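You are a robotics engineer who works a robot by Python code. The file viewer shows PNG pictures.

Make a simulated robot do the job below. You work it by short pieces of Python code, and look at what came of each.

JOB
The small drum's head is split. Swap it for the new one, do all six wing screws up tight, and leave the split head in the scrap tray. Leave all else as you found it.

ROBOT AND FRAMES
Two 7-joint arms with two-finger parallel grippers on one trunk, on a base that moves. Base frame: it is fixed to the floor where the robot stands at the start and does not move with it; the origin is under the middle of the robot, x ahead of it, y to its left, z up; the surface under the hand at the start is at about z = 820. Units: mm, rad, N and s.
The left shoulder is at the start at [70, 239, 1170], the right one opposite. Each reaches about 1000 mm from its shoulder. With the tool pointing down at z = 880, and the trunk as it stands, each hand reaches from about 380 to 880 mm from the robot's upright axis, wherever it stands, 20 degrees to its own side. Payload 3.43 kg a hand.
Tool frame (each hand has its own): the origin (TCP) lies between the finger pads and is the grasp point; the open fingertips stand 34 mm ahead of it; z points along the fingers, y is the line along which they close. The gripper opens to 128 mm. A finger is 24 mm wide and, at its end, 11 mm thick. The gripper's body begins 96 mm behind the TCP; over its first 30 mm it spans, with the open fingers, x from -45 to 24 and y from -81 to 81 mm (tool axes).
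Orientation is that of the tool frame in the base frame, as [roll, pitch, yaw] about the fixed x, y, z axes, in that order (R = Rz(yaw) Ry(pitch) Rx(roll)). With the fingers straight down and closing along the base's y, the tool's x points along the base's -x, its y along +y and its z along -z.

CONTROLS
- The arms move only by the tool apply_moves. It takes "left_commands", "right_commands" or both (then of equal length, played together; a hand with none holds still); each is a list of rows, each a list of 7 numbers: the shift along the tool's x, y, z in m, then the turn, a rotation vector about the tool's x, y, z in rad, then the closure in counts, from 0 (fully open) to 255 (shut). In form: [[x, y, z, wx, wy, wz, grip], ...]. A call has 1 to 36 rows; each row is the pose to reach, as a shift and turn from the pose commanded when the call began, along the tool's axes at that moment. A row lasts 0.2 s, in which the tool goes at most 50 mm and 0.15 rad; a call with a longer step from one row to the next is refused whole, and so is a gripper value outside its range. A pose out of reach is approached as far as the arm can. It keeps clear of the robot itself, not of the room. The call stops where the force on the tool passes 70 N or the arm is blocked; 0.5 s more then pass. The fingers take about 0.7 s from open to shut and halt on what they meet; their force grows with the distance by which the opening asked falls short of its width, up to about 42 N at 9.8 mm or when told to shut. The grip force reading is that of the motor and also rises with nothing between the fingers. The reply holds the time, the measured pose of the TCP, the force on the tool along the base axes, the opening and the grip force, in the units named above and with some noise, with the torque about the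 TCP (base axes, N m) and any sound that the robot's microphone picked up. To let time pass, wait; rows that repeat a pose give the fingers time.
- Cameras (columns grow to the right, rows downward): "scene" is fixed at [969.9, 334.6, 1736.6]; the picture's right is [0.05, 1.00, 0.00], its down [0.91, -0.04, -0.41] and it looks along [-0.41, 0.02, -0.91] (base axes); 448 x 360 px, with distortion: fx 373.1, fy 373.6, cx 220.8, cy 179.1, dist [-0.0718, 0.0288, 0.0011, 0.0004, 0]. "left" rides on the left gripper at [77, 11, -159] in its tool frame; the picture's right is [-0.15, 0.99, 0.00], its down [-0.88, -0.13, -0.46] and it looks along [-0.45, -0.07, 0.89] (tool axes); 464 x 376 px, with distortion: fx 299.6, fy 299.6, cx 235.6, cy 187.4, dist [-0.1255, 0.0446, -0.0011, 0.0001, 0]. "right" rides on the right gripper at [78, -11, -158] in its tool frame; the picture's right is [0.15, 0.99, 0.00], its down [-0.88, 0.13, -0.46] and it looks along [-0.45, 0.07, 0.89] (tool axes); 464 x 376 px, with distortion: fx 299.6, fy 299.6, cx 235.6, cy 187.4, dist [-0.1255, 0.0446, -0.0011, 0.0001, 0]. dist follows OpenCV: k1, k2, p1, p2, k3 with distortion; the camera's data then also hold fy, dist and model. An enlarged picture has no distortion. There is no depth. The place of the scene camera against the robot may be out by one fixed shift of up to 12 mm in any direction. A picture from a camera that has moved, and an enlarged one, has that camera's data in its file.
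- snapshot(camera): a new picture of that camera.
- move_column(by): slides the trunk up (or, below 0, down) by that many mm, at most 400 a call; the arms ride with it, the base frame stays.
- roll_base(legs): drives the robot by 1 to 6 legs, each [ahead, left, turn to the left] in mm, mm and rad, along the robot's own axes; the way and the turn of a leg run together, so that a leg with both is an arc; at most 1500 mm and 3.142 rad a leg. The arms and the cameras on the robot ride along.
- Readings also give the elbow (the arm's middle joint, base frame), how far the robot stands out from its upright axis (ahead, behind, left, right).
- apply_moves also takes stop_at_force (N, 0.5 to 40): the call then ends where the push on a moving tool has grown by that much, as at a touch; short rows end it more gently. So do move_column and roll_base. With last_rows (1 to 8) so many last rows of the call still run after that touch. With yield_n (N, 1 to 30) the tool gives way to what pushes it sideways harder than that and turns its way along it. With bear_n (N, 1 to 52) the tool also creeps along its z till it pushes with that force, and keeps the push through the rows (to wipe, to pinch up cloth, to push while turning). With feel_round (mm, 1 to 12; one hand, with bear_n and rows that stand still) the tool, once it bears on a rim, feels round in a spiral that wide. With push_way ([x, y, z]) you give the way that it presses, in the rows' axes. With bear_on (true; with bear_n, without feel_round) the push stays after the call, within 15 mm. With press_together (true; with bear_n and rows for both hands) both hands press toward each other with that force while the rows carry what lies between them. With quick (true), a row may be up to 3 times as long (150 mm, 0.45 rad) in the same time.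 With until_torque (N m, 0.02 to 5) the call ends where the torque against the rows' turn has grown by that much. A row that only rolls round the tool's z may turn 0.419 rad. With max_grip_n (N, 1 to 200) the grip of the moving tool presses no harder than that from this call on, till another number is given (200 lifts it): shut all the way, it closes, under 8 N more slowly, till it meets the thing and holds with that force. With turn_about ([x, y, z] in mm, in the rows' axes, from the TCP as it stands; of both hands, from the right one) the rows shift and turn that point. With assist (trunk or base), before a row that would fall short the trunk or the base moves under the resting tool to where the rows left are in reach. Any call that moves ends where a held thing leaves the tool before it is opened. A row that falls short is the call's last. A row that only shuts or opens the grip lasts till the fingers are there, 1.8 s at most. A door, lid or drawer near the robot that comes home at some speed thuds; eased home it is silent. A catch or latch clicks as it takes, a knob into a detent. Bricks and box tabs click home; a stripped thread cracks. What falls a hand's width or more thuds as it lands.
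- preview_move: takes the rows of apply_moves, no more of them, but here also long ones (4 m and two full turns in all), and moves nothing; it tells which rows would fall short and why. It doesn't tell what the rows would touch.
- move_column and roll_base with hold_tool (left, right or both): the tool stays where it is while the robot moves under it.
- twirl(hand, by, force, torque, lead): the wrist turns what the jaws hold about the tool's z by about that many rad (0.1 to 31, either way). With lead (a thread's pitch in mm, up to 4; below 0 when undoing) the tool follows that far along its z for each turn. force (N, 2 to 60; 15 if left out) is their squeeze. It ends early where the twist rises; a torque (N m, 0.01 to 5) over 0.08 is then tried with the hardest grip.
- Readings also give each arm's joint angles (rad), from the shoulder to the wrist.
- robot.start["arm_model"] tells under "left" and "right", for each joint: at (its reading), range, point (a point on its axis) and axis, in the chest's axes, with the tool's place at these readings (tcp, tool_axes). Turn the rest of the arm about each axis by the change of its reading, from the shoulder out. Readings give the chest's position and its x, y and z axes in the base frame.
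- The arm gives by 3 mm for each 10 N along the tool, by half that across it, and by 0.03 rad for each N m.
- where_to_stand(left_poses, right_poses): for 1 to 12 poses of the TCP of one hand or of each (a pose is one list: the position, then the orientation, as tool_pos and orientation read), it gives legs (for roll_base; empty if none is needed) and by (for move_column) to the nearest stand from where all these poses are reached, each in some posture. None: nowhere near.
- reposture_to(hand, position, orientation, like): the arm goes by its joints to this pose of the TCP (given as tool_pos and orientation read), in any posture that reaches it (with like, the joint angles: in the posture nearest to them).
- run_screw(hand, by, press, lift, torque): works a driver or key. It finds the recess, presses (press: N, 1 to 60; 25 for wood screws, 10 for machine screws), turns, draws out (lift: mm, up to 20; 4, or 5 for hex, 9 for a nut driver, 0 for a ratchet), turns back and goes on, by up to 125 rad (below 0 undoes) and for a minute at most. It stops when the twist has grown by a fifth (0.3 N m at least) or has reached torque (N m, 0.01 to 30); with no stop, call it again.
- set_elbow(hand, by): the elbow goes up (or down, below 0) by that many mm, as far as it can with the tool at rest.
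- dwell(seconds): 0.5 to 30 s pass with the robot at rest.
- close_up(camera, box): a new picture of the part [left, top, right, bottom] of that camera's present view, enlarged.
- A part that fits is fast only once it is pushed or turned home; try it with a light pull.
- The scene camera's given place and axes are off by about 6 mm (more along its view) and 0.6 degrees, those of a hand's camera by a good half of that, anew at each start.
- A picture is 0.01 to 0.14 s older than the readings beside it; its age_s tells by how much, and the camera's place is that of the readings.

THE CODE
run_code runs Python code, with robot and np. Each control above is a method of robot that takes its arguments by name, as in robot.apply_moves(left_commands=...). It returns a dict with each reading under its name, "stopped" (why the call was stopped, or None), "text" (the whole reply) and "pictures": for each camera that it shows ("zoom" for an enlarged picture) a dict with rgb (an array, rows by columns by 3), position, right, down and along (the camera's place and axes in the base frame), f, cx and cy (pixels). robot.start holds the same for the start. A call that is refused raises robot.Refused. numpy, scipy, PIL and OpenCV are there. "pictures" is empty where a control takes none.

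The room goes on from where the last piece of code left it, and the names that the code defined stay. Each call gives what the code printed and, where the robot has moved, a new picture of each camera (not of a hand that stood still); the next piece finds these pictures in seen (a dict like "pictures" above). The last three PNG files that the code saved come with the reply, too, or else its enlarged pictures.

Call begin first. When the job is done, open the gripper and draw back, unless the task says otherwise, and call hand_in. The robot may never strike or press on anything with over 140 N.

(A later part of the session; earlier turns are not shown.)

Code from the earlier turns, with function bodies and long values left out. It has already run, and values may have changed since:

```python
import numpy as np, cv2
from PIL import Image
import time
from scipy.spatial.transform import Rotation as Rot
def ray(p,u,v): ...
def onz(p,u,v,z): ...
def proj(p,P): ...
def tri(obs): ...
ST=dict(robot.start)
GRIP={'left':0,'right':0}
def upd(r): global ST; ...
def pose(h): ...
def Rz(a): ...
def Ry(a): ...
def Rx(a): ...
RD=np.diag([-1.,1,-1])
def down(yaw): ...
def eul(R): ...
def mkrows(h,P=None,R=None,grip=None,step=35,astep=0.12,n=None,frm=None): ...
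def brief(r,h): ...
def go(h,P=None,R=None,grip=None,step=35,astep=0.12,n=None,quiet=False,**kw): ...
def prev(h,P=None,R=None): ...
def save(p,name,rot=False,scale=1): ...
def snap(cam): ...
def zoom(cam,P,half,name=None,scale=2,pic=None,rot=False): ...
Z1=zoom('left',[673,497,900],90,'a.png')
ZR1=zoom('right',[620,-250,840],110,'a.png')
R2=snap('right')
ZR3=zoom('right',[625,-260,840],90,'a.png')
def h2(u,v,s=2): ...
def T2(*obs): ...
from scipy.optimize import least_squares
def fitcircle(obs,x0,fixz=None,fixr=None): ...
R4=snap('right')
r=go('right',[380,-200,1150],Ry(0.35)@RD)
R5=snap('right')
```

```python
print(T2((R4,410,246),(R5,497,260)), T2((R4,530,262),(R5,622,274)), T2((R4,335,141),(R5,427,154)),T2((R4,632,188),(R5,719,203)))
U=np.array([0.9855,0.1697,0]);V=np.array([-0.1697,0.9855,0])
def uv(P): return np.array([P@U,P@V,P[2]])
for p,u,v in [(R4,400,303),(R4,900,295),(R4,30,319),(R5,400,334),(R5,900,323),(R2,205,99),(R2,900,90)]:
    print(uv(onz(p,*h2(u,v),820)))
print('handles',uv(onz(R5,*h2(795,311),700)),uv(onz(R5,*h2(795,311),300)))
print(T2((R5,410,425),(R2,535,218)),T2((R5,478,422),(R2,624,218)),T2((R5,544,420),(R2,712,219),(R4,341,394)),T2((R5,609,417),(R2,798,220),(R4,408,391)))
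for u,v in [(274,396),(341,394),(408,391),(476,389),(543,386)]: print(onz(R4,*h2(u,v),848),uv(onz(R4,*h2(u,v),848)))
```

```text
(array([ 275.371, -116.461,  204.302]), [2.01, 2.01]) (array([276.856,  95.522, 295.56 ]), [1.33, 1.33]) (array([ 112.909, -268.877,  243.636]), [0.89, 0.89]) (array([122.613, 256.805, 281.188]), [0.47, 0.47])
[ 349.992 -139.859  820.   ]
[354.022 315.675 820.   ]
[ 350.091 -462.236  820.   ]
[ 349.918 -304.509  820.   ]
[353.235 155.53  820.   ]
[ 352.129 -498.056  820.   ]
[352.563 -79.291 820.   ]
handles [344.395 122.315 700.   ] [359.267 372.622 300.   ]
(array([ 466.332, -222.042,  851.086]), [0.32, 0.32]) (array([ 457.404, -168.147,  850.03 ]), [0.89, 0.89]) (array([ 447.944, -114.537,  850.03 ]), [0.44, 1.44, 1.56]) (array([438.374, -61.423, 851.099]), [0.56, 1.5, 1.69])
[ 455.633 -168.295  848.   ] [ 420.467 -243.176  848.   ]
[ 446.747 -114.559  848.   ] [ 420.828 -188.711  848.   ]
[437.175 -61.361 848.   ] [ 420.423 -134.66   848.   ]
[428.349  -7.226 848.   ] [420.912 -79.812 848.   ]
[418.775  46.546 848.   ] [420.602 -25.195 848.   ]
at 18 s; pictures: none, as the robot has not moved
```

```python
r=go('right',[400,-300,1150],RD)
r=upd(robot.move_column(by=80)); print(r['stopped'])
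r=upd(robot.roll_base(legs=[[-20,172,0],[0,0,-0.618]])); print(r['text'])
```

```text
right t=19.2 pos [400.5, -302.1, 1148.3] ori [3.137, -0.004, -3.138] F [0.9, -0.9, -0.1] T [0.04, -0.02, 0.01] w 128.0 gf 0.0  
   > right joints allow a turn about the tool's z of: [5.061, -1.222]
None
clock: 23.8
left_tool_pos: [778.8, 188.5, 1271.9]
left_orientation: [3.137, 0.0, 2.517]
left_contact_force: [-0.8, 0.3, 0.1]
left_torque: [0.03, 0.02, 0.03]
left_grip_width: 128.0
left_gripper_force: 0.1
left_joint angles: [-0.721, 2.368, 0.733, 1.225, -0.988, 1.62, -2.929]
left_elbow: [530.4, 419.4, 1473.5]
right_tool_pos: [129.0, -307.4, 1227.6]
right_orientation: [3.137, -0.004, 2.522]
right_contact_force: [-0.3, -0.9, 0.1]
right_torque: [0.01, -0.01, 0.05]
right_grip_width: 128.0
right_gripper_force: 0.1
right_joint angles: [2.004, 1.07, -1.377, 2.251, -1.03, 1.861, -1.859]
right_elbow: [-140.3, -479.4, 1352.9]
trunk travel left (down, up): [-729.0, 211.0]
robot x, y, heading: [-21.1, 173.8, -0.623]
stands out: [685.0, 299.0, 607.0, 673.0]
chest position: [-15.8, 169.1, 1248.8]
chest axes: [[0.8126, -0.5828, -0.0035], [0.5828, 0.8126, 0.0007], [0.0024, -0.0026, 1.0]]
at 24 s; pictures: scene, right, left
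```

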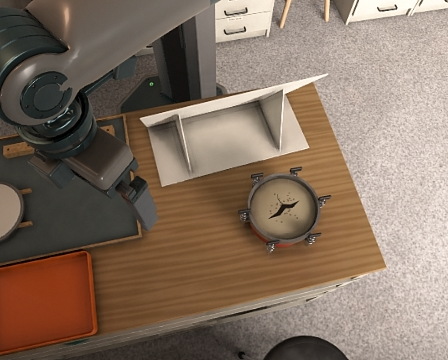

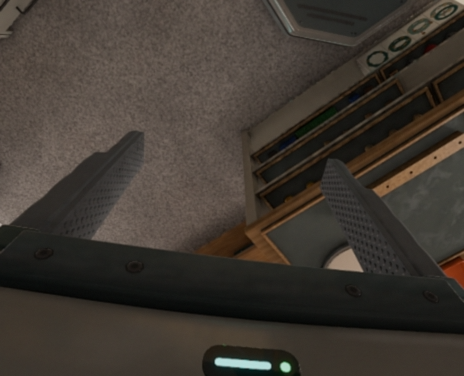

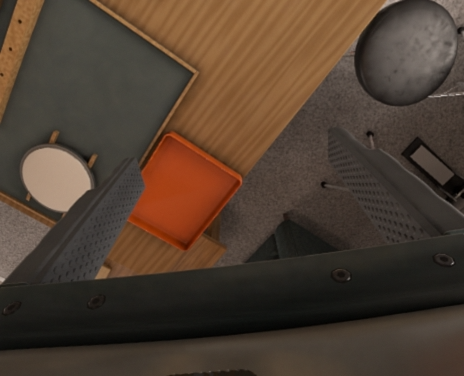

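```python
TH=0.1705
r=go('left',[673,497,1190],down(TH))
print(r['left_elbow'],r['left_joint angles'])
VIEWS=[]
def view(cam,P,half,tag=None):
    r=upd(robot.dwell(seconds=0.5))
    p=snap(cam)
    z=zoom(cam,P,half,pic=p)
    z['tcp']=np.array(r[cam+'_tool_pos']); z['ori']=np.array(r[cam+'_orientation']); z['tag']=tag
    return z
for k,psi in enumerate([TH,TH+np.pi/2,TH+np.pi,TH+1.5*np.pi]):
    r=go('left',[673,497,1150],down(psi))
    print(r['left_elbow'],r['left_joint angles'])
    VIEWS.append(dict(psi=psi,full=view('left',[673,497,905],105),ctr=view('left',[673,497,900],45)))
def montage(ps,name,cols=2,scale=1):
    ims=[np.asarray(p['rgb'] if isinstance(p,dict) else p).astype(np.uint8) for p in ps]
    if scale!=1: ims=[cv2.resize(i,None,fx=scale,fy=scale,interpolation=cv2.INTER_CUBIC) for i in ims]
    H=max(i.shape[0] for i in ims);W=max(i.shape[1] for i in ims)
    rows=-(-len(ims)//cols); M=np.zeros((H*rows,W*cols,3),np.uint8)
    for k,i in enumerate(ims): M[(k//cols)*H:(k//cols)*H+i.shape[0],(k%cols)*W:(k%cols)*W+i.shape[1]]=i
    Image.fromarray(M).save(name)
montage([v['full'] for v in VIEWS],'a.png'); montage([v['ctr'] for v in VIEWS],'b.png')
```

```text
left t=28.0 pos [673.8, 498.1, 1188.4] ori [-3.138, -0.005, -2.971] F [0.2, 0.2, 0.8] T [-0.01, 0.03, 0.03] w 128.0 gf 0.0  
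   > left joints allow a turn about the tool's z of: [0.698, -5.934]
[401.9, 680.0, 1330.4] [0.641, 1.785, -0.353, 1.716, -1.347, 1.836, -2.278]
left t=29.0 pos [673.5, 499.0, 1150.3] ori [-3.137, 0.003, -2.97] F [-0.3, 0.0, -0.4] T [0.01, 0.01, 0.03] w 128.0 gf 0.0  
   > left joints allow a turn about the tool's z of: [0.698, -5.934]
[389.0, 686.8, 1344.9] [0.628, 1.845, -0.499, 1.768, -1.325, 1.663, -2.288]
left t=33.5 pos [672.7, 495.6, 1149.8] ori [-3.136, 0.01, -1.403] F [0.3, 0.0, 0.6] T [-0.02, -0.02, 0.01] w 128.0 gf 0.0  
   > left joints allow a turn about the tool's z of: [2.269, -4.363]
[383.4, 677.8, 1382.2] [0.466, 1.927, -0.443, 1.775, -1.264, 1.555, -0.737]
left t=38.0 pos [673.1, 496.4, 1150.2] ori [3.14, 0.007, 0.174] F [0.2, 0.3, 0.1] T [-0.02, -0.02, -0.03] w 128.0 gf 0.0  
   > left joints allow a turn about the tool's z of: [3.84, -2.793]
[373.2, 654.2, 1446.4] [0.29, 2.079, -0.469, 1.763, -1.105, 1.36, 0.745]
left t=42.4 pos [671.3, 496.7, 1150.2] ori [-3.14, 0.003, 1.736] F [-0.5, 0.1, 0.9] T [0.0, 0.0, 0.01] w 128.0 gf 0.1  
   > left joints allow a turn about the tool's z of: [5.411, -1.222]
[374.1, 590.6, 1524.2] [0.077, 2.304, -0.576, 1.77, -0.841, 1.084, 2.117]
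at 43 s; pictures: scene, left, a.png, b.png
```

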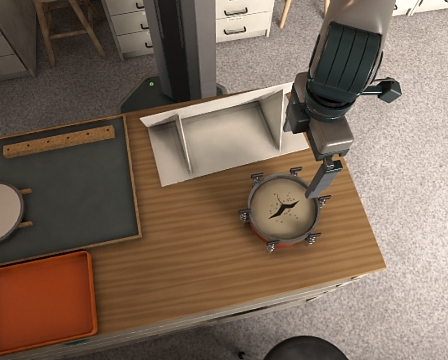

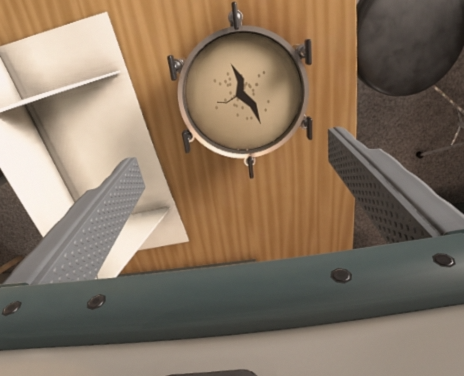

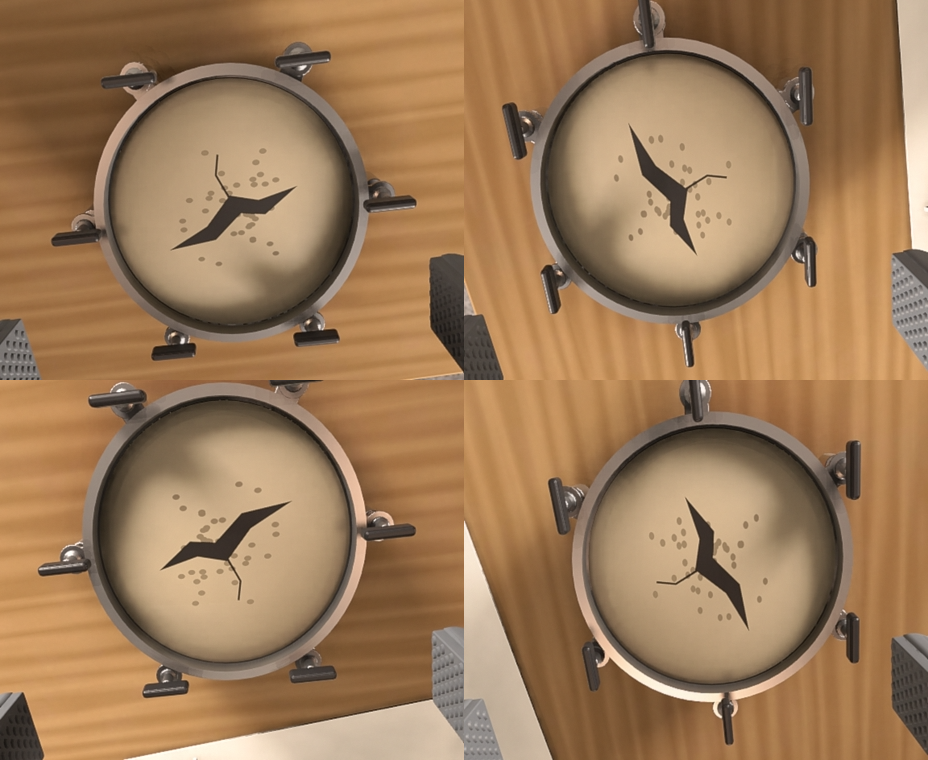

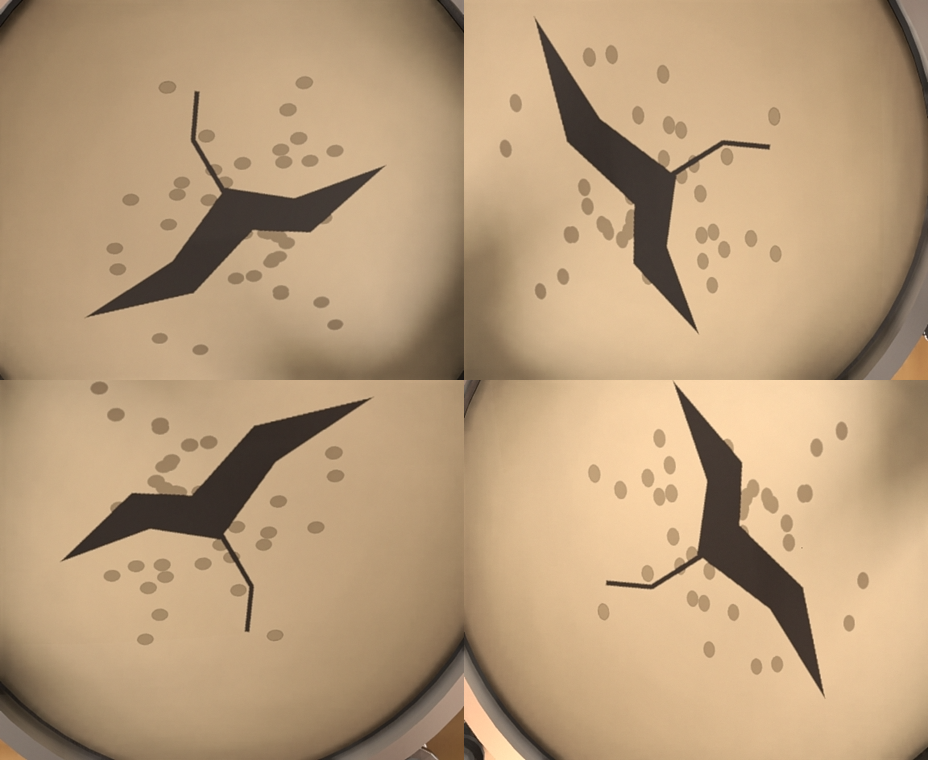

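```python
C0=np.array([668,497,905.])
for psi,P,tilt in [(TH+1.5*np.pi,[673,497,1020],0),(TH+np.pi,[673,497,1020],0),(TH+0.5*np.pi,[673,497,1020],0)]:
    r=go('left',P,down(psi),quiet=True)
    print(r['left_elbow'],r['left_joint angles'])
    VIEWS.append(dict(psi=psi,ctr=view('left',C0,60)))
# side views: camera far to the side of the drum
for psi,off in [(TH+0.5*np.pi,-110*V),(TH+np.pi,100*U),(TH+1.5*np.pi,110*V)]:
    r=go('left',np.array([673,497,1000])+off,down(psi),quiet=True)
    print(r['left_tool_pos'],r['left_elbow'],r['left_joint angles'])
    VIEWS.append(dict(psi=psi,ctr=view('left',C0,60),full=view('left',C0-[0,0,20],135)))
montage([v['ctr'] for v in VIEWS[4:]],'a.png',cols=3)
montage([v['full'] for v in VIEWS[7:]],'b.png',cols=2,scale=1.5)
```

```text
[427.1, 598.8, 1469.9] [-0.084, 2.161, -0.613, 1.836, -1.023, 0.831, 2.25]
[409.7, 649.3, 1411.8] [0.15, 1.997, -0.613, 1.826, -1.223, 1.065, 0.794]
[402.3, 666.8, 1376.6] [0.325, 1.916, -0.67, 1.836, -1.319, 1.18, -0.735]
[693.5, 387.4, 1000.3] [465.7, 638.3, 1190.5] [0.342, 1.421, -0.222, 1.852, -1.674, 1.726, -0.468]
[770.2, 514.3, 999.7] [457.5, 646.1, 1217.1] [0.271, 1.497, -0.195, 1.44, -1.646, 1.635, 0.672]
[654.5, 606.1, 999.3] [381.4, 653.8, 1434.9] [0.236, 2.087, -0.956, 1.73, -1.054, 0.888, 2.019]
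at 65 s; pictures: scene, left, a.png, b.png
```

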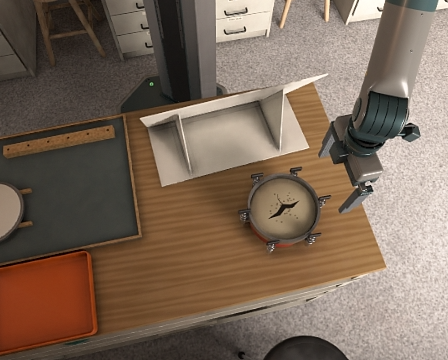

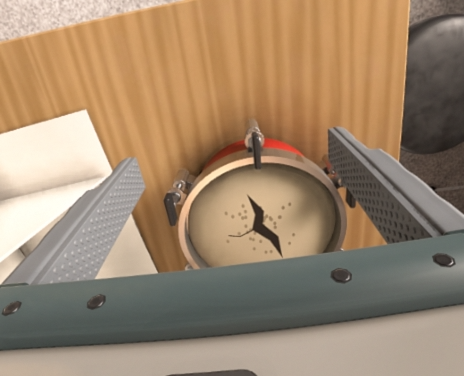

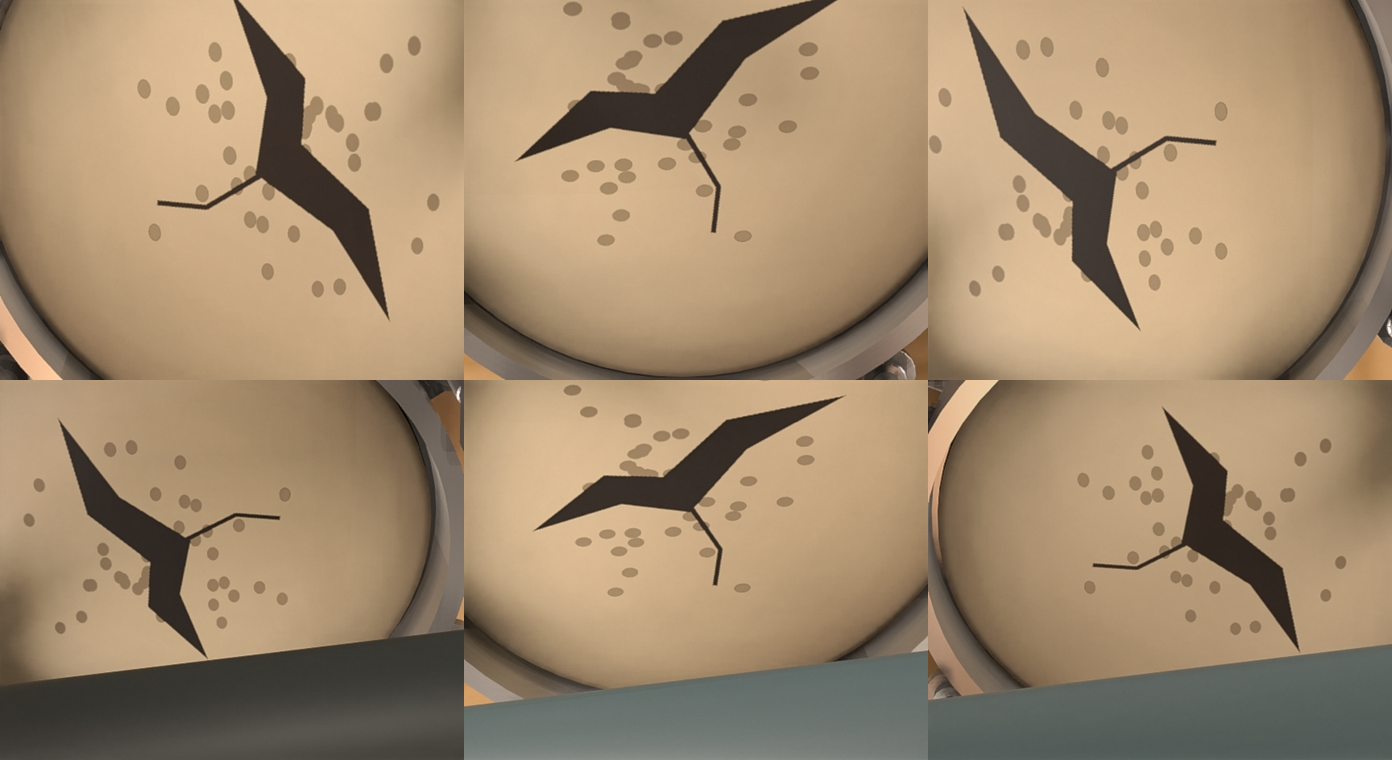

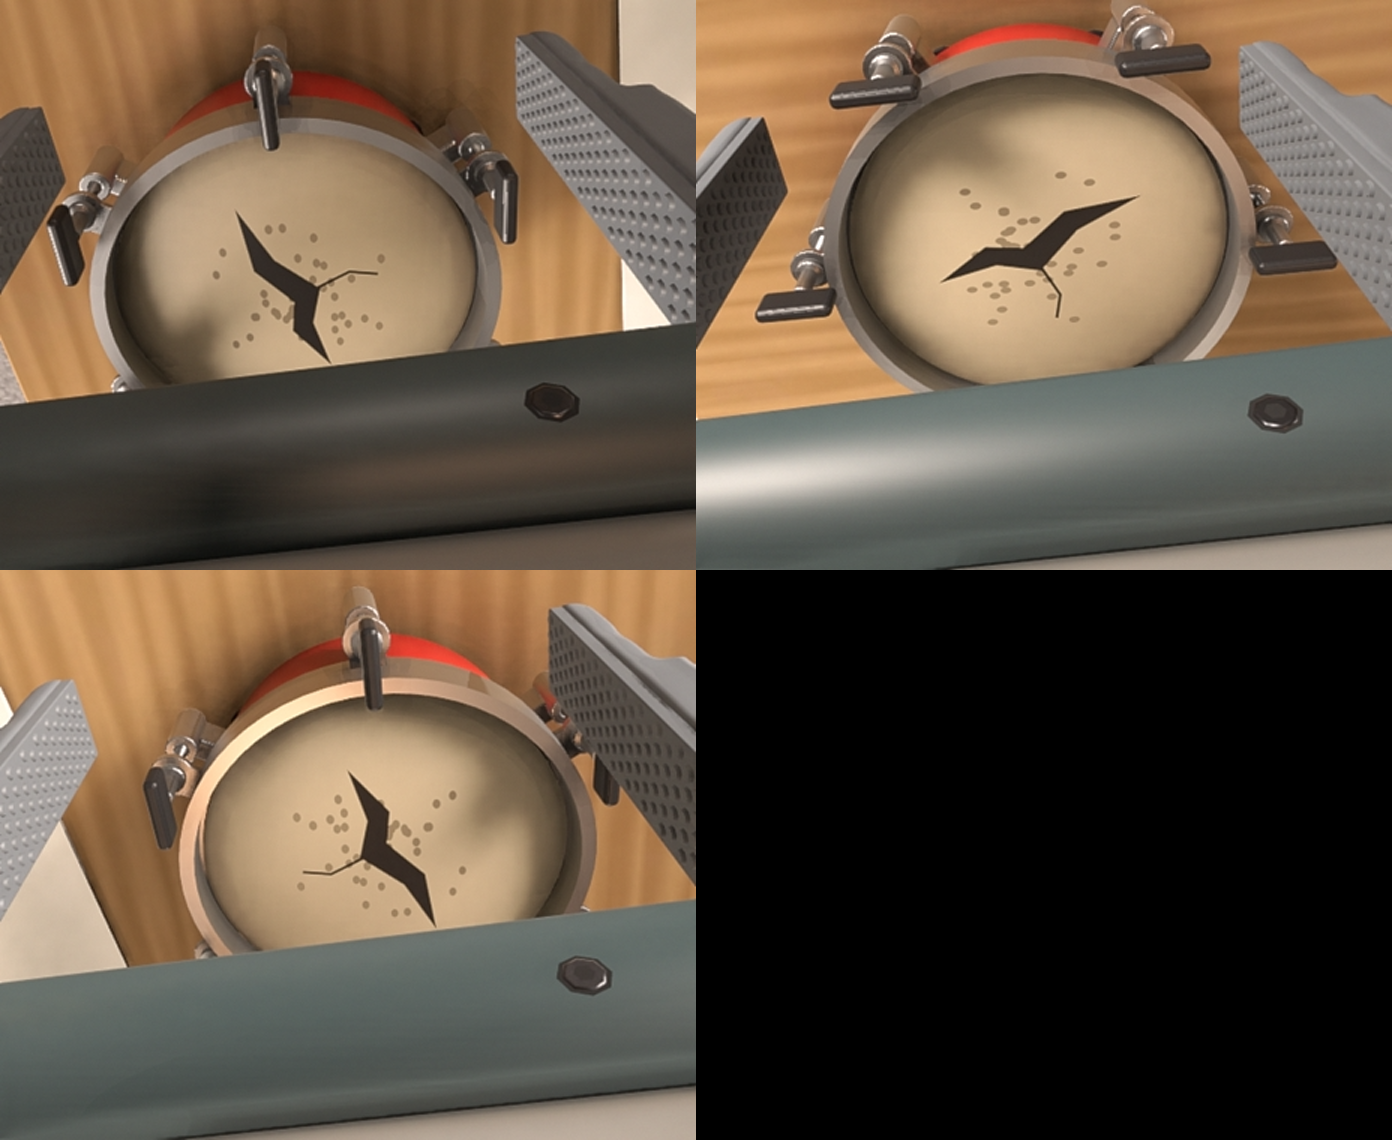

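```python
def blobs(p):
    g=cv2.cvtColor(np.asarray(p['rgb']).astype(np.uint8),cv2.COLOR_RGB2GRAY).astype(float)
    g=cv2.GaussianBlur(g,(0,0),0.8)
    bg=cv2.morphologyEx(g,cv2.MORPH_CLOSE,cv2.getStructuringElement(cv2.MORPH_ELLIPSE,(23,23)))
    m=(g/bg<0.89).astype(np.uint8)
    n,lab,st,cen=cv2.connectedComponentsWithStats(m)
    out=[]
    for i in range(1,n):
        x,y,w,h,a=st[i]
        if 50<a<300 and 0.68<a/(w*h)<0.9 and max(w,h)<24 and x>1 and y>1 and x+w<g.shape[1]-1 and y+h<g.shape[0]-1: out.append(cen[i])
    return np.array(out)
BL=[blobs(v['ctr']) for v in VIEWS]
print([len(b) for b in BL])
from scipy.spatial import cKDTree
def plane_pts(p,b,z): return np.array([onz(p,u,v,z)[:2] for u,v in b])
ref=plane_pts(VIEWS[0]['ctr'],BL[0],900)
matches=[]
for k,v in enumerate(VIEWS):
    q=plane_pts(v['ctr'],BL[k],900)
    best=None
    for i in range(len(q)):
        for j in range(len(ref)):
            t=ref[j]-q[i]
            if np.linalg.norm(t)>25: continue
            d,ix=cKDTree(ref).query(q+t)
            sc=(d<1.5).sum()
            if best is None or sc>best[0]: best=(sc,t,d,ix)
    sc,t,d,ix=best
    print(k,sc,t)
    matches+= [(k,ix[i],BL[k][i]) for i in range(len(q)) if d[i]<1.5]
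def corr(p,x):
    C=np.stack([p['right'],p['down'],p['along']],1)
    u_,s_,vt=np.linalg.svd(C); C=u_@vt
    q=dict(p); q['position']=np.array(p['position'])+C@x[:3]
    C2=C@Rot.from_rotvec(x[3:6]).as_matrix()
    q['right'],q['down'],q['along']=C2.T
    return q
def pj(p,P):
    P=np.atleast_2d(P)-p['position']; z=P@p['along']
    return np.stack([p['f']*(P@p['right'])/z+p['cx'],p['f']*(P@p['down'])/z+p['cy']],1)
nv=len(VIEWS); nr=len(ref)
def resid(x,pri=True):
    cam=x[:6]; z=x[6]; pts=x[7:7+2*nr].reshape(-1,2); e=x[7+2*nr:].reshape(nv,6)
    ps=[corr(corr(v['ctr'],cam),e[k]) for k,v in enumerate(VIEWS)]
    out=[(pj(ps[k],np.r_[pts[j],z])[0]-b)/0.4 for k,j,b in matches]
    return np.concatenate([np.concatenate(out),cam[:3]/3,cam[3:]/0.006,(e[:,:3]/0.4).ravel(),(e[:,3:]/0.001).ravel()])
x0=np.r_[np.zeros(6),900,ref.ravel(),np.zeros(6*nv)]
s=least_squares(resid,x0,x_scale=np.r_[[1]*3,[.002]*3,[1]*(1+2*nr),([1]*3+[.002]*3)*nv])
cov=np.linalg.pinv(s.jac.T@s.jac)
print('cam',s.x[:3],s.x[3:6]*1000,'z',s.x[6],'sd',np.sqrt(np.diag(cov))[:7])
print('rms px',np.sqrt(np.mean(s.fun[:2*len(matches)]**2))*0.4)
print(s.x[7+2*nr:].reshape(nv,6)*[1,1,1,1000,1000,1000])
CAL={'left':s.x[:6].copy(),'right':np.zeros(6)}; EV=s.x[7+2*nr:].reshape(nv,6); DOTS=np.c_[s.x[7:7+2*nr].reshape(-1,2),np.full(nr,s.x[6])]
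print(VIEWS[0]['ctr']['right'].tolist())
```

```text
[20, 20, 17, 20, 19, 15, 19, 19, 19, 19]
0 20 [0. 0.]
1 20 [-6.719  1.965]
2 17 [-9.848 -6.092]
3 20 [-1.969 -7.306]
4 19 [-1.354 -6.146]
5 15 [-8.365 -5.081]
6 19 [-6.644  0.71 ]
7 19 [-6.896  2.254]
8 18 [-10.021  -3.716]
9 18 [-1.758 -7.277]
cam [1.467 2.187 1.799] [-2.746  2.188  4.21 ] z 897.1186147829338 sd [0.59  1.417 2.67  0.001 0.002 0.003 3.062]
rms px 0.08184058819751543
[[-0.186  0.041  0.225 -0.232 -0.711  0.566]
 [-0.286  0.117  0.031 -0.341 -0.816  0.064]
 [ 0.278  0.347  0.474 -1.177  1.108 -0.606]
 [-0.18   0.343 -0.302 -0.746 -0.302 -0.457]
 [ 0.467 -0.301  0.074  0.57   0.5    1.04 ]
 [ 0.166 -0.019 -0.392  0.09   0.362 -0.187]
 [-0.045 -0.301 -0.751  0.584 -0.141  0.219]
 [ 0.232 -0.131  0.435  0.743  0.388  0.341]
 [-0.625  0.271  0.353 -0.169 -1.084 -0.098]
 [ 0.204 -0.329 -0.115  0.603  0.758 -0.766]]
[-0.026, 0.9997, -0.0018]
at 65 s; pictures: none, as the robot has not moved
```

```python
FV=[corr(corr(v['full'],CAL['left']),EV[k]) for k,v in enumerate(VIEWS) if 'full' in v]
# rough wing centres from views 0..3 (montage coordinates)
w0=[(128,81),(304,61),(390,203),(316,338),(173,352),(77,237)]
for u,v in w0: print(onz(FV[0],u,v,925))
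w1=[(806-464,96),(810-464,261),(687-464,345),(550-464,289),(515-464,130),(646-464,22)]
w3=[(592-464,666-380),(559-464,505-380),(697-464,400-380),(853-464,470-380),(852-464,637-380),(727-464,722-380)]
W0=[]
for i in range(6):
    P,e=tri([(FV[0],*w0[i]),(FV[1],*w1[i]),(FV[3],*w3[i])]); W0.append(P); print(P,e)
W0=np.array(W0); print(W0.mean(0),np.linalg.norm(W0[:,:2]-W0.mean(0)[:2],axis=1),np.degrees(np.arctan2(*(W0[:,:2]-W0.mean(0)[:2]).T[::-1])))
ims=[]
for p in FV[:7]:
    g=np.asarray(p['rgb']).astype(float)
    m=(g[...,0]<100)&(g[...,0]-g[...,2]<22)
    ims.append(np.dstack([m*255]*3))
montage(ims,'a.png',cols=4)
```

```text
[611.039 440.222 925.   ]
[599.075 536.371 925.   ]
[673.549 593.532 925.   ]
[762.306 556.499 925.   ]
[774.593 461.401 925.   ]
[698.229 404.192 925.   ]
[610.918 439.94  924.055] [0.21, 0.23, 0.03]
[598.509 535.273 923.692] [1.35, 0.93, 0.73]
[674.022 589.4   933.245] [2.95, 1.02, 2.29]
[762.705 555.975 924.192] [0.65, 0.75, 0.72]
[774.911 460.997 923.194] [0.53, 0.39, 0.67]
[698.001 405.266 929.455] [0.91, 0.93, 0.43]
[686.511 497.809 926.305] [95.2   95.645 92.439 95.859 95.758 93.253] [-142.565  156.94    97.765   37.358  -22.608  -82.922]
at 65 s; pictures: a.png
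```

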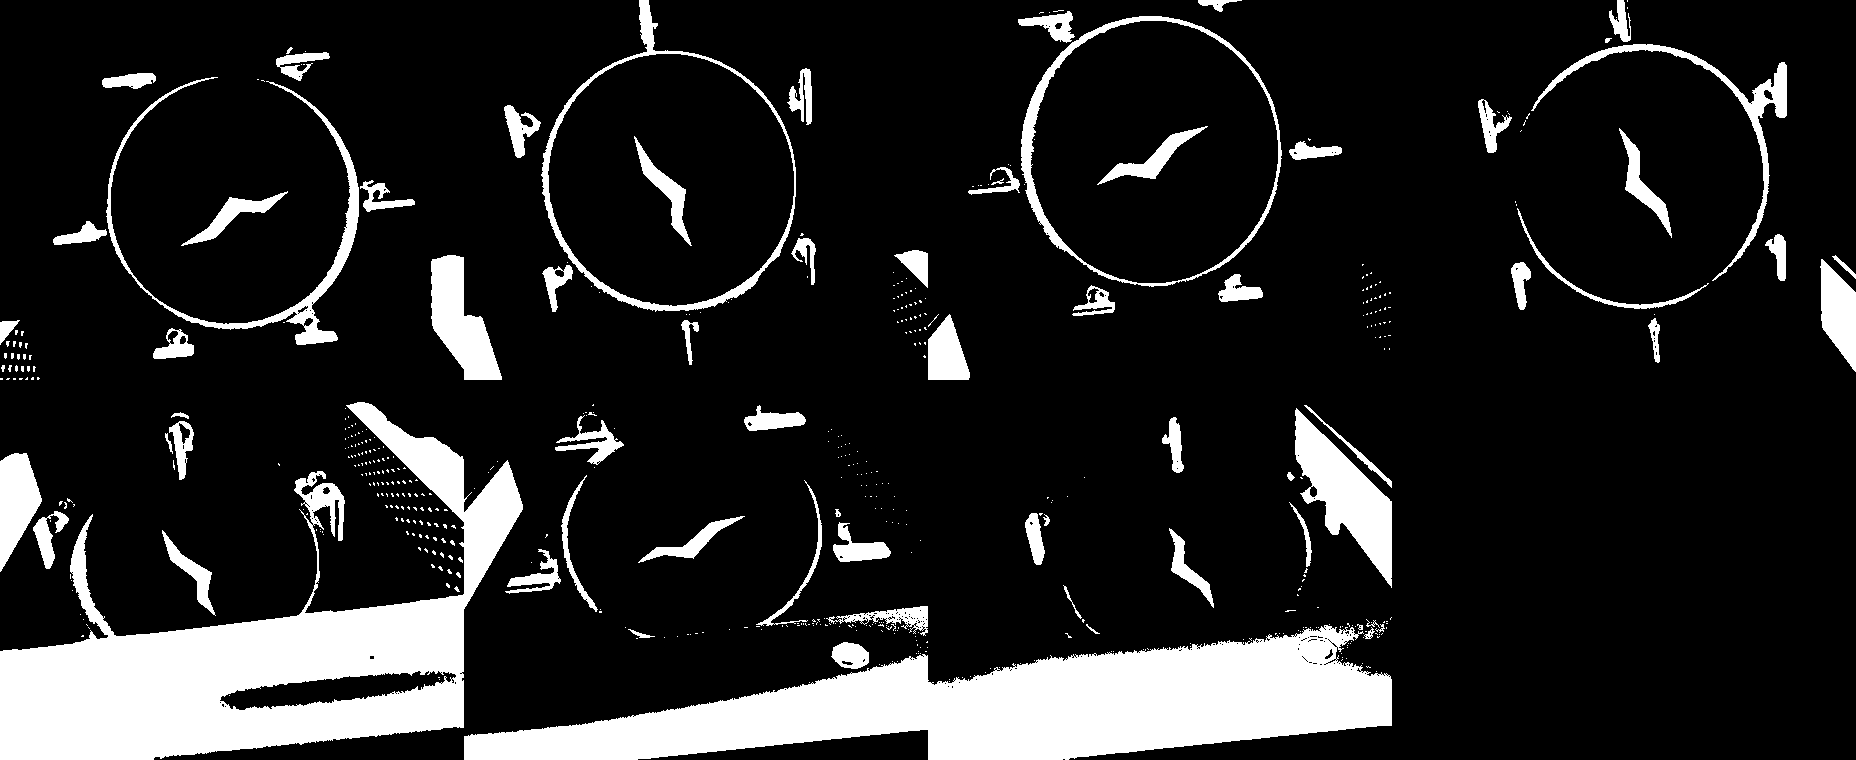

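```python
DC=np.array([686.7,498.0]); RS=95.7; A0=np.radians(37.4)
def spos(i,z=0): 
    a=A0+i*np.pi/3; return np.array([DC[0]+RS*np.cos(a),DC[1]+RS*np.sin(a),z])
def circ(c,r,z,n=90):
    a=np.linspace(0,2*np.pi,n+1); return np.stack([c[0]+r*np.cos(a),c[1]+r*np.sin(a),np.full(n+1,z)],1)
def boxl(c,ang,L,T,z0,z1):
    a=np.array([np.cos(ang),np.sin(ang),0]);b=np.array([-np.sin(ang),np.cos(ang),0]);c=np.array([c[0],c[1],0.])
    q=[c+sa*L/2*a+sb*T/2*b for sa,sb in [(1,1),(1,-1),(-1,-1),(-1,1),(1,1)]]
    return [np.array(q)+[0,0,z0],np.array(q)+[0,0,z1]]+[np.array([x+[0,0,z0],x+[0,0,z1]]) for x in q[:4]]
def overlay(p,lines,scale=2,col=(0,255,0)):
    im=cv2.resize(np.asarray(p['rgb']).astype(np.uint8),None,fx=scale,fy=scale,interpolation=cv2.INTER_CUBIC)
    for l in lines:
        q=(proj(p,l)+0.5)*scale-0.5
        cv2.polylines(im,[np.round(q*16).astype(np.int32)],False,col,1,cv2.LINE_AA,4)
    return im
def model():
    ls=[circ(DC,85,908),circ(DC,77.5,908)]
    for i in range(6): ls+=boxl(spos(i),TH+np.pi/2,32,6,918,930)
    return ls
montage([overlay(FV[k],model()) for k in (0,1,5,6)],'a.png')
Image.fromarray(overlay(corr(Z1,CAL['left']),model())).save('b.png')
za=corr(zoom('left',spos(2,900),39),CAL['left']); zb=corr(zoom('left',spos(1,900),39),CAL['left'])
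montage([za,zb],'c.png',scale=2)
```

```text
at 65 s; pictures: a.png, b.png, c.png
```

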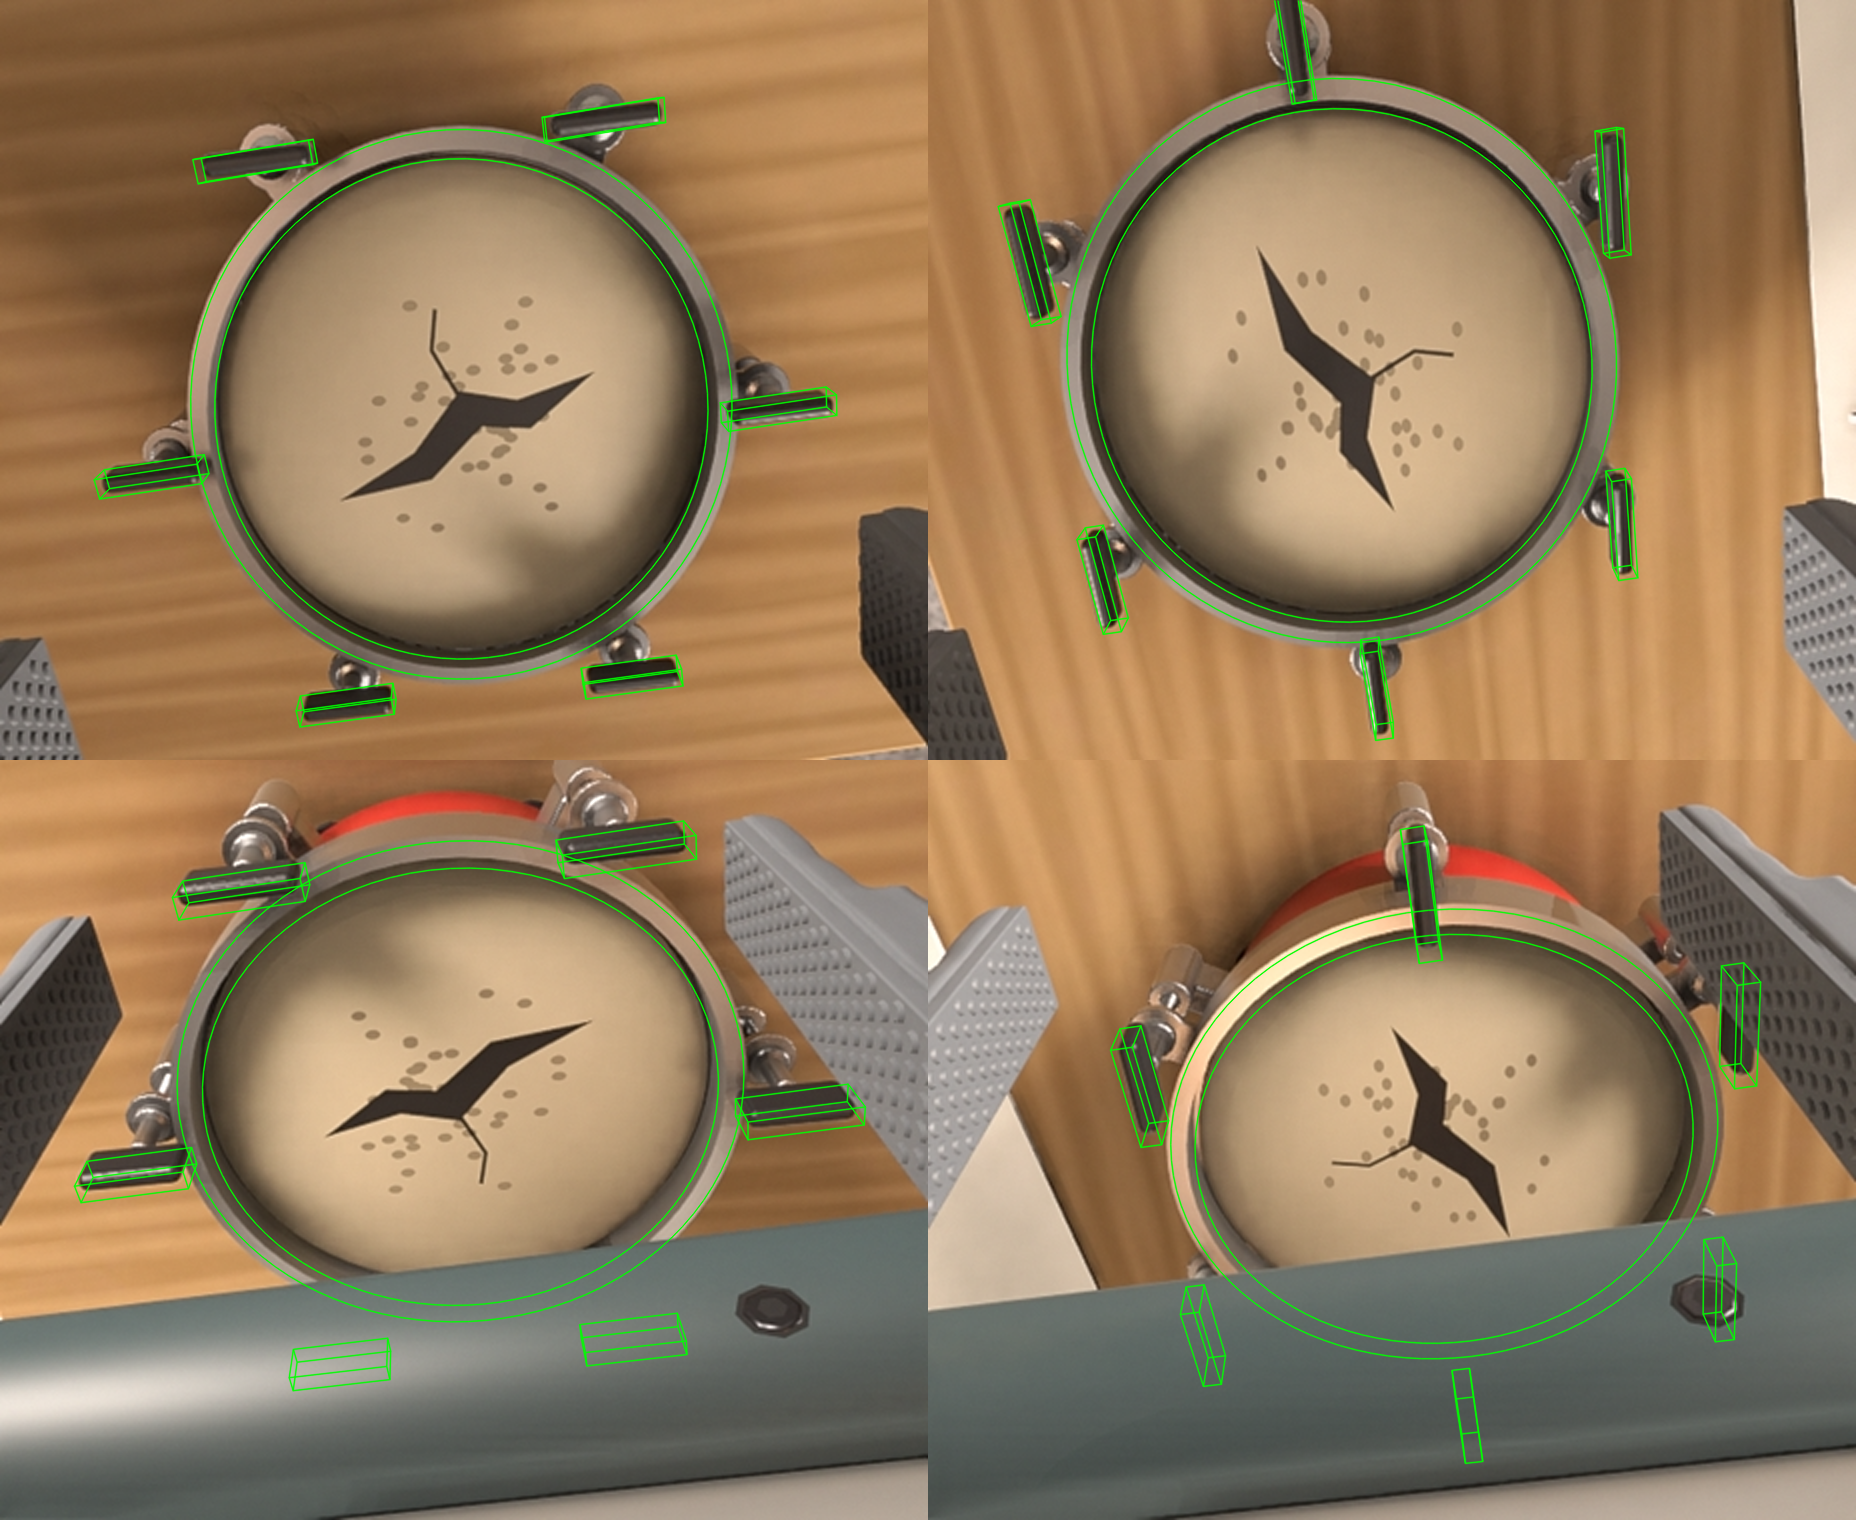

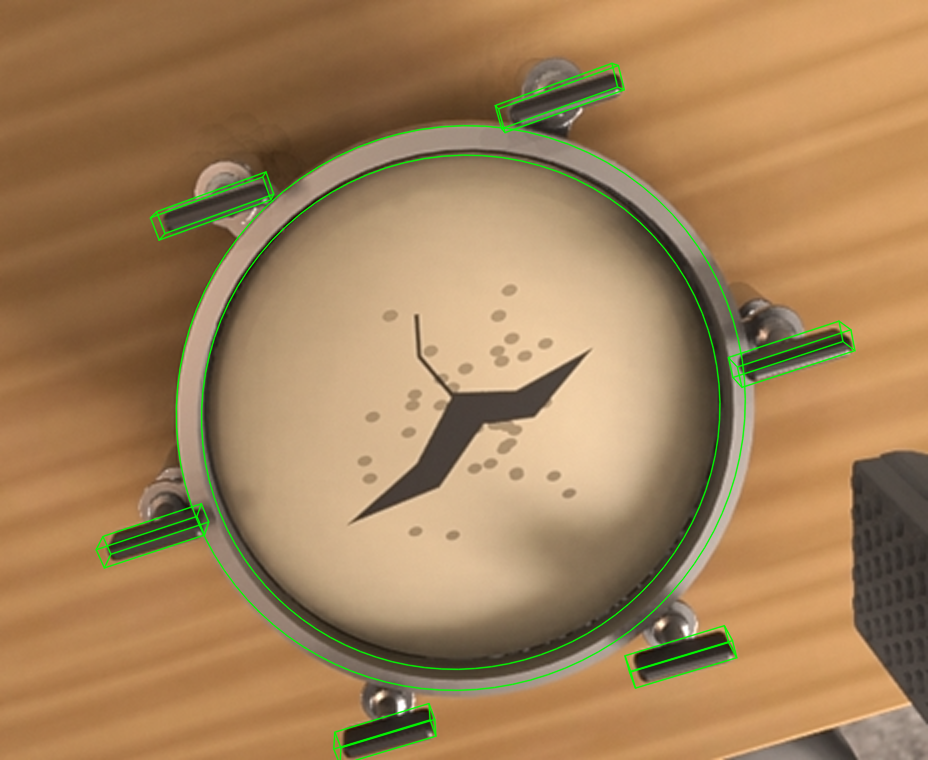

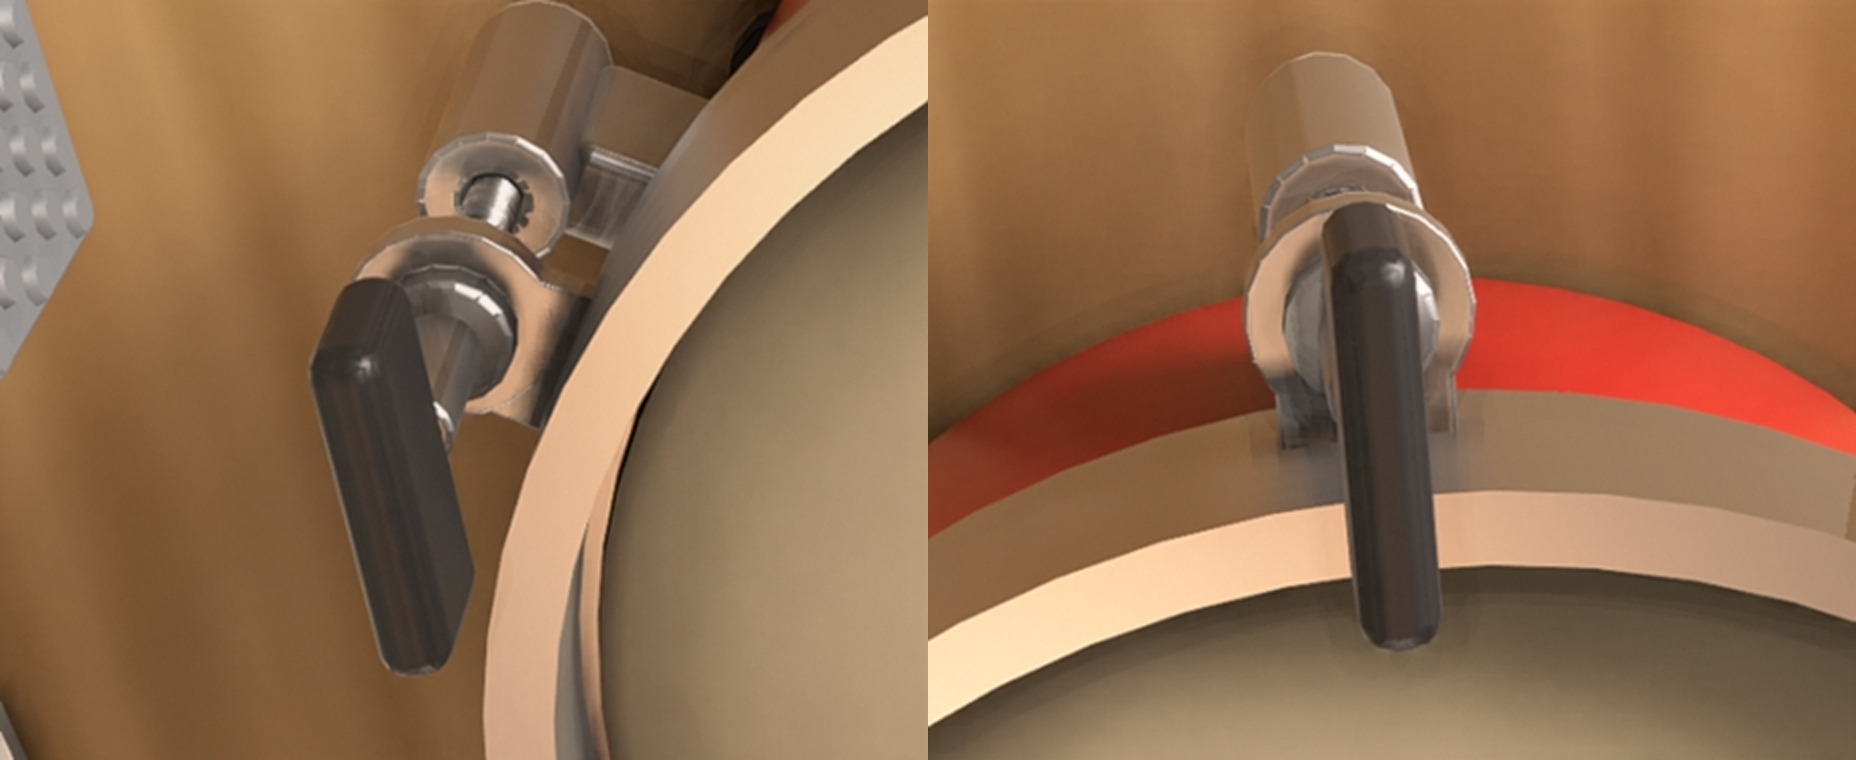

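```python
def onaxis(p,u,v,c,s=2):
    o,r=ray(p,*h2(u,v,s)); t=((c[:2]-o[:2])@r[:2])/(r[:2]@r[:2]); P=o+t*r
    return P[2], P[:2]-c[:2], t*(r@p['along'])/p['f']/s
for n,(u,v) in dict(lugtop=(494,197),lugbot=(540,62),eartop=(447,322),collartop=(438,347),wingtop=(376,515),wingbot=(410,428)).items():
    print(n,onaxis(za,u,v,spos(2)))
print('hoop top outer/inner, bottom')
def oncyl(p,u,v,c,R,s=2):
    o,r=ray(p,*h2(u,v,s)); a=r[:2]@r[:2]; b=2*(o[:2]-c[:2])@r[:2]; cc=np.sum((o[:2]-c[:2])**2)-R*R
    D=np.sqrt(b*b-4*a*cc); return [ (o+r*t) for t in ((-b-D)/2/a,(-b+D)/2/a)]
print(fitcircle([(FV[0],[(460,126),(188,400),(735,400),(460,683)]),(FV[5],[(460,837-760),(173,1095-760),(747,1080-760)]),(FV[6],[(1450-928,905-760),(1166-928,1140-760),(1724-928,1125-760)]),(za,[(484,690),(600,305),(800,106)]),(zb,[(1520-928,491),(1100-928,612),(1850-928,541)])],[686,498,907,86]))
print(fitcircle([(FV[0],[(460,150),(209,400),(715,400)]),(za,[(555,690),(657,372),(850,166)]),(zb,[(1520-928,566),(1100-928,694),(1850-928,622)])],[686,498,907,79]))
print(oncyl(zb,1520-928,389,DC,86.3)[0], oncyl(zb,1500-928,279,DC,76)[0])
```

```text
lugtop (np.float64(871.8186721639281), array([-0.554,  0.216]), np.float64(0.09143691106656167))
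lugbot (np.float64(842.5089084531033), array([-0.75 ,  0.293]), np.float64(0.0988811952747036))
eartop (np.float64(895.5165544231736), array([-0.722,  0.282]), np.float64(0.08539989749814277))
collartop (np.float64(899.8646069521155), array([-0.724,  0.283]), np.float64(0.08429383565350515))
wingtop (np.float64(926.4617440895903), array([-0.837,  0.327]), np.float64(0.07752238120908288))
wingbot (np.float64(913.1545718145883), array([-0.649,  0.253]), np.float64(0.0809176069482152))
hoop top outer/inner, bottom
(array([686.837, 498.111, 909.943,  85.879]), array([ 0. , -0.5, -0.3, -0.2,  0.5, -0.3, -0.3,  0.8,  0.3,  0.3,  0.3,  1.3,  0.3,  0.5, -3.2,  0.4]))
(array([686.681, 498.456, 911.461,  79.461]), array([ 0.2, -0.4, -0.6,  0.4,  0.8,  0.4,  1.2, -2.9,  0.9]))
[688.595 584.279 886.633] [693.68  573.679 825.093]
at 65 s; pictures: none, as the robot has not moved
```

```python
r=upd(robot.move_column(by=90)); brief(r,'left'); print(r['chest position'])
def G(w): return float(np.clip(255*(1-w/128),0,255))
PSI_A=TH+np.pi/2; PSI_B=TH+1.5*np.pi
r=go('left',spos(0,1040),down(PSI_B),grip=G(30)); print(r['left_elbow'])
def meas(h,n=3):
    ps=[];rs=[];fs=[];ts=[]
    for _ in range(n):
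        r=upd(robot.dwell(seconds=0.5)); p,R=pose(h); ps.append(p); rs.append(R); fs.append(r[h+'_contact_force']); ts.append(r[h+'_torque'])
    p=np.mean(ps,0); R=Rot.from_matrix(rs).mean().as_matrix()
    ST[h+'_tool_pos']=p; ST[h+'_orientation']=eul(R)
    return p,R,np.mean(fs,0),np.mean(ts,0),np.std(ps,0)
def err(h,P,R):
    p,R0=pose(h); return p-P, Rot.from_matrix(R0@R.T).as_rotvec()*1000
t0=time.time()
for k in range(3):
    m=meas('left'); print(err('left',spos(0,1040),down(PSI_B)),m[4],m[2],m[3])
    go('left',spos(0,1040),down(PSI_B),quiet=True)
m=meas('left'); print(err('left',spos(0,1040),down(PSI_B)),m[4])
psi=PSI_B
for sgn in (1,-1):
  for k in range(4):
    r=upd(robot.apply_moves(left_commands=[[0,0,0,0,0,sgn*np.pi/8*(j+1),GRIP['left']] for j in range(2)]))
    psi-=sgn*np.pi/4
    print(round(psi,2),err('left',spos(0,1040),down(psi)),r['left_elbow'],r['clock'])
print(time.time()-t0)
```

```text
left t=67.0 pos [654.4, 606.1, 1089.1] ori [3.141, 0.001, 1.745] F [-0.5, -0.1, 0.5] T [-0.01, 0.02, 0.0] w 128.0 gf 0.2  
[-16.9, 172.4, 1338.2]
left t=69.2 pos [761.8, 555.3, 1039.6] ori [-3.14, -0.001, 1.736] F [-0.2, 0.0, 0.1] T [0.02, 0.01, 0.02] w 30.2 gf 0.1  
   > left joints allow a turn about the tool's z of: [5.061, -0.873]
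[452.4, 651.3, 1386.8]
(array([-0.892, -0.759, -0.533]), array([ 0.224,  2.668, -5.295])) [0.047 0.047 0.047] [-0.333 -0.6   -0.033] [-0.013 -0.013  0.003]
(array([0.241, 0.341, 1.7  ]), array([-0.542, -2.725,  2.705])) [0.047 0.047 0.141] [0.067 0.367 0.233] [ 0.013  0.02  -0.017]
(array([-0.425, -0.726, -0.5  ]), array([-0.542, -2.725,  2.705])) [0. 0. 0.] [-0.133 -0.433  0.133] [0.    0.013 0.01 ]
(array([ 0.308, -0.226,  0.167]), array([ 2.188,  5.03 , -4.289])) [0.047 0.    0.047]
4.1 (array([-0.025, -0.326,  0.2  ]), array([ 5.34 ,  0.625, -0.891])) [452.7, 654.9, 1378.2] 79.2
3.31 (array([ 0.075, -0.426,  0.3  ]), array([6.157, 3.091, 0.493])) [451.7, 651.3, 1375.5] 80.2
2.53 (array([ 1.475,  0.574, -0.2  ]), array([ 6.059,  0.618, -0.111])) [450.7, 655.2, 1370.5] 81.2
1.74 (array([-0.425,  0.574, -0.1  ]), array([ 3.395, -2.049, -1.708])) [450.9, 655.8, 1373.2] 82.2
2.53 (array([-0.225,  0.674,  0.2  ]), array([ 3.372,  3.739, -2.103])) [449.4, 657.9, 1371.0] 83.3
3.31 (array([-0.525,  0.374,  0.5  ]), array([ 3.208,  2.572, -5.504])) [449.4, 653.8, 1374.1] 84.3
4.1 (array([-0.625,  0.074,  0.9  ]), array([ 1.524, -3.035, -4.901])) [453.5, 654.1, 1381.0] 85.3
4.88 (array([ 0.375, -0.226, -0.3  ]), array([-0.099,  0.584, -4.296])) [454.1, 648.7, 1382.6] 86.3
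7.913604259490967
at 86 s; pictures: scene, right, left
```

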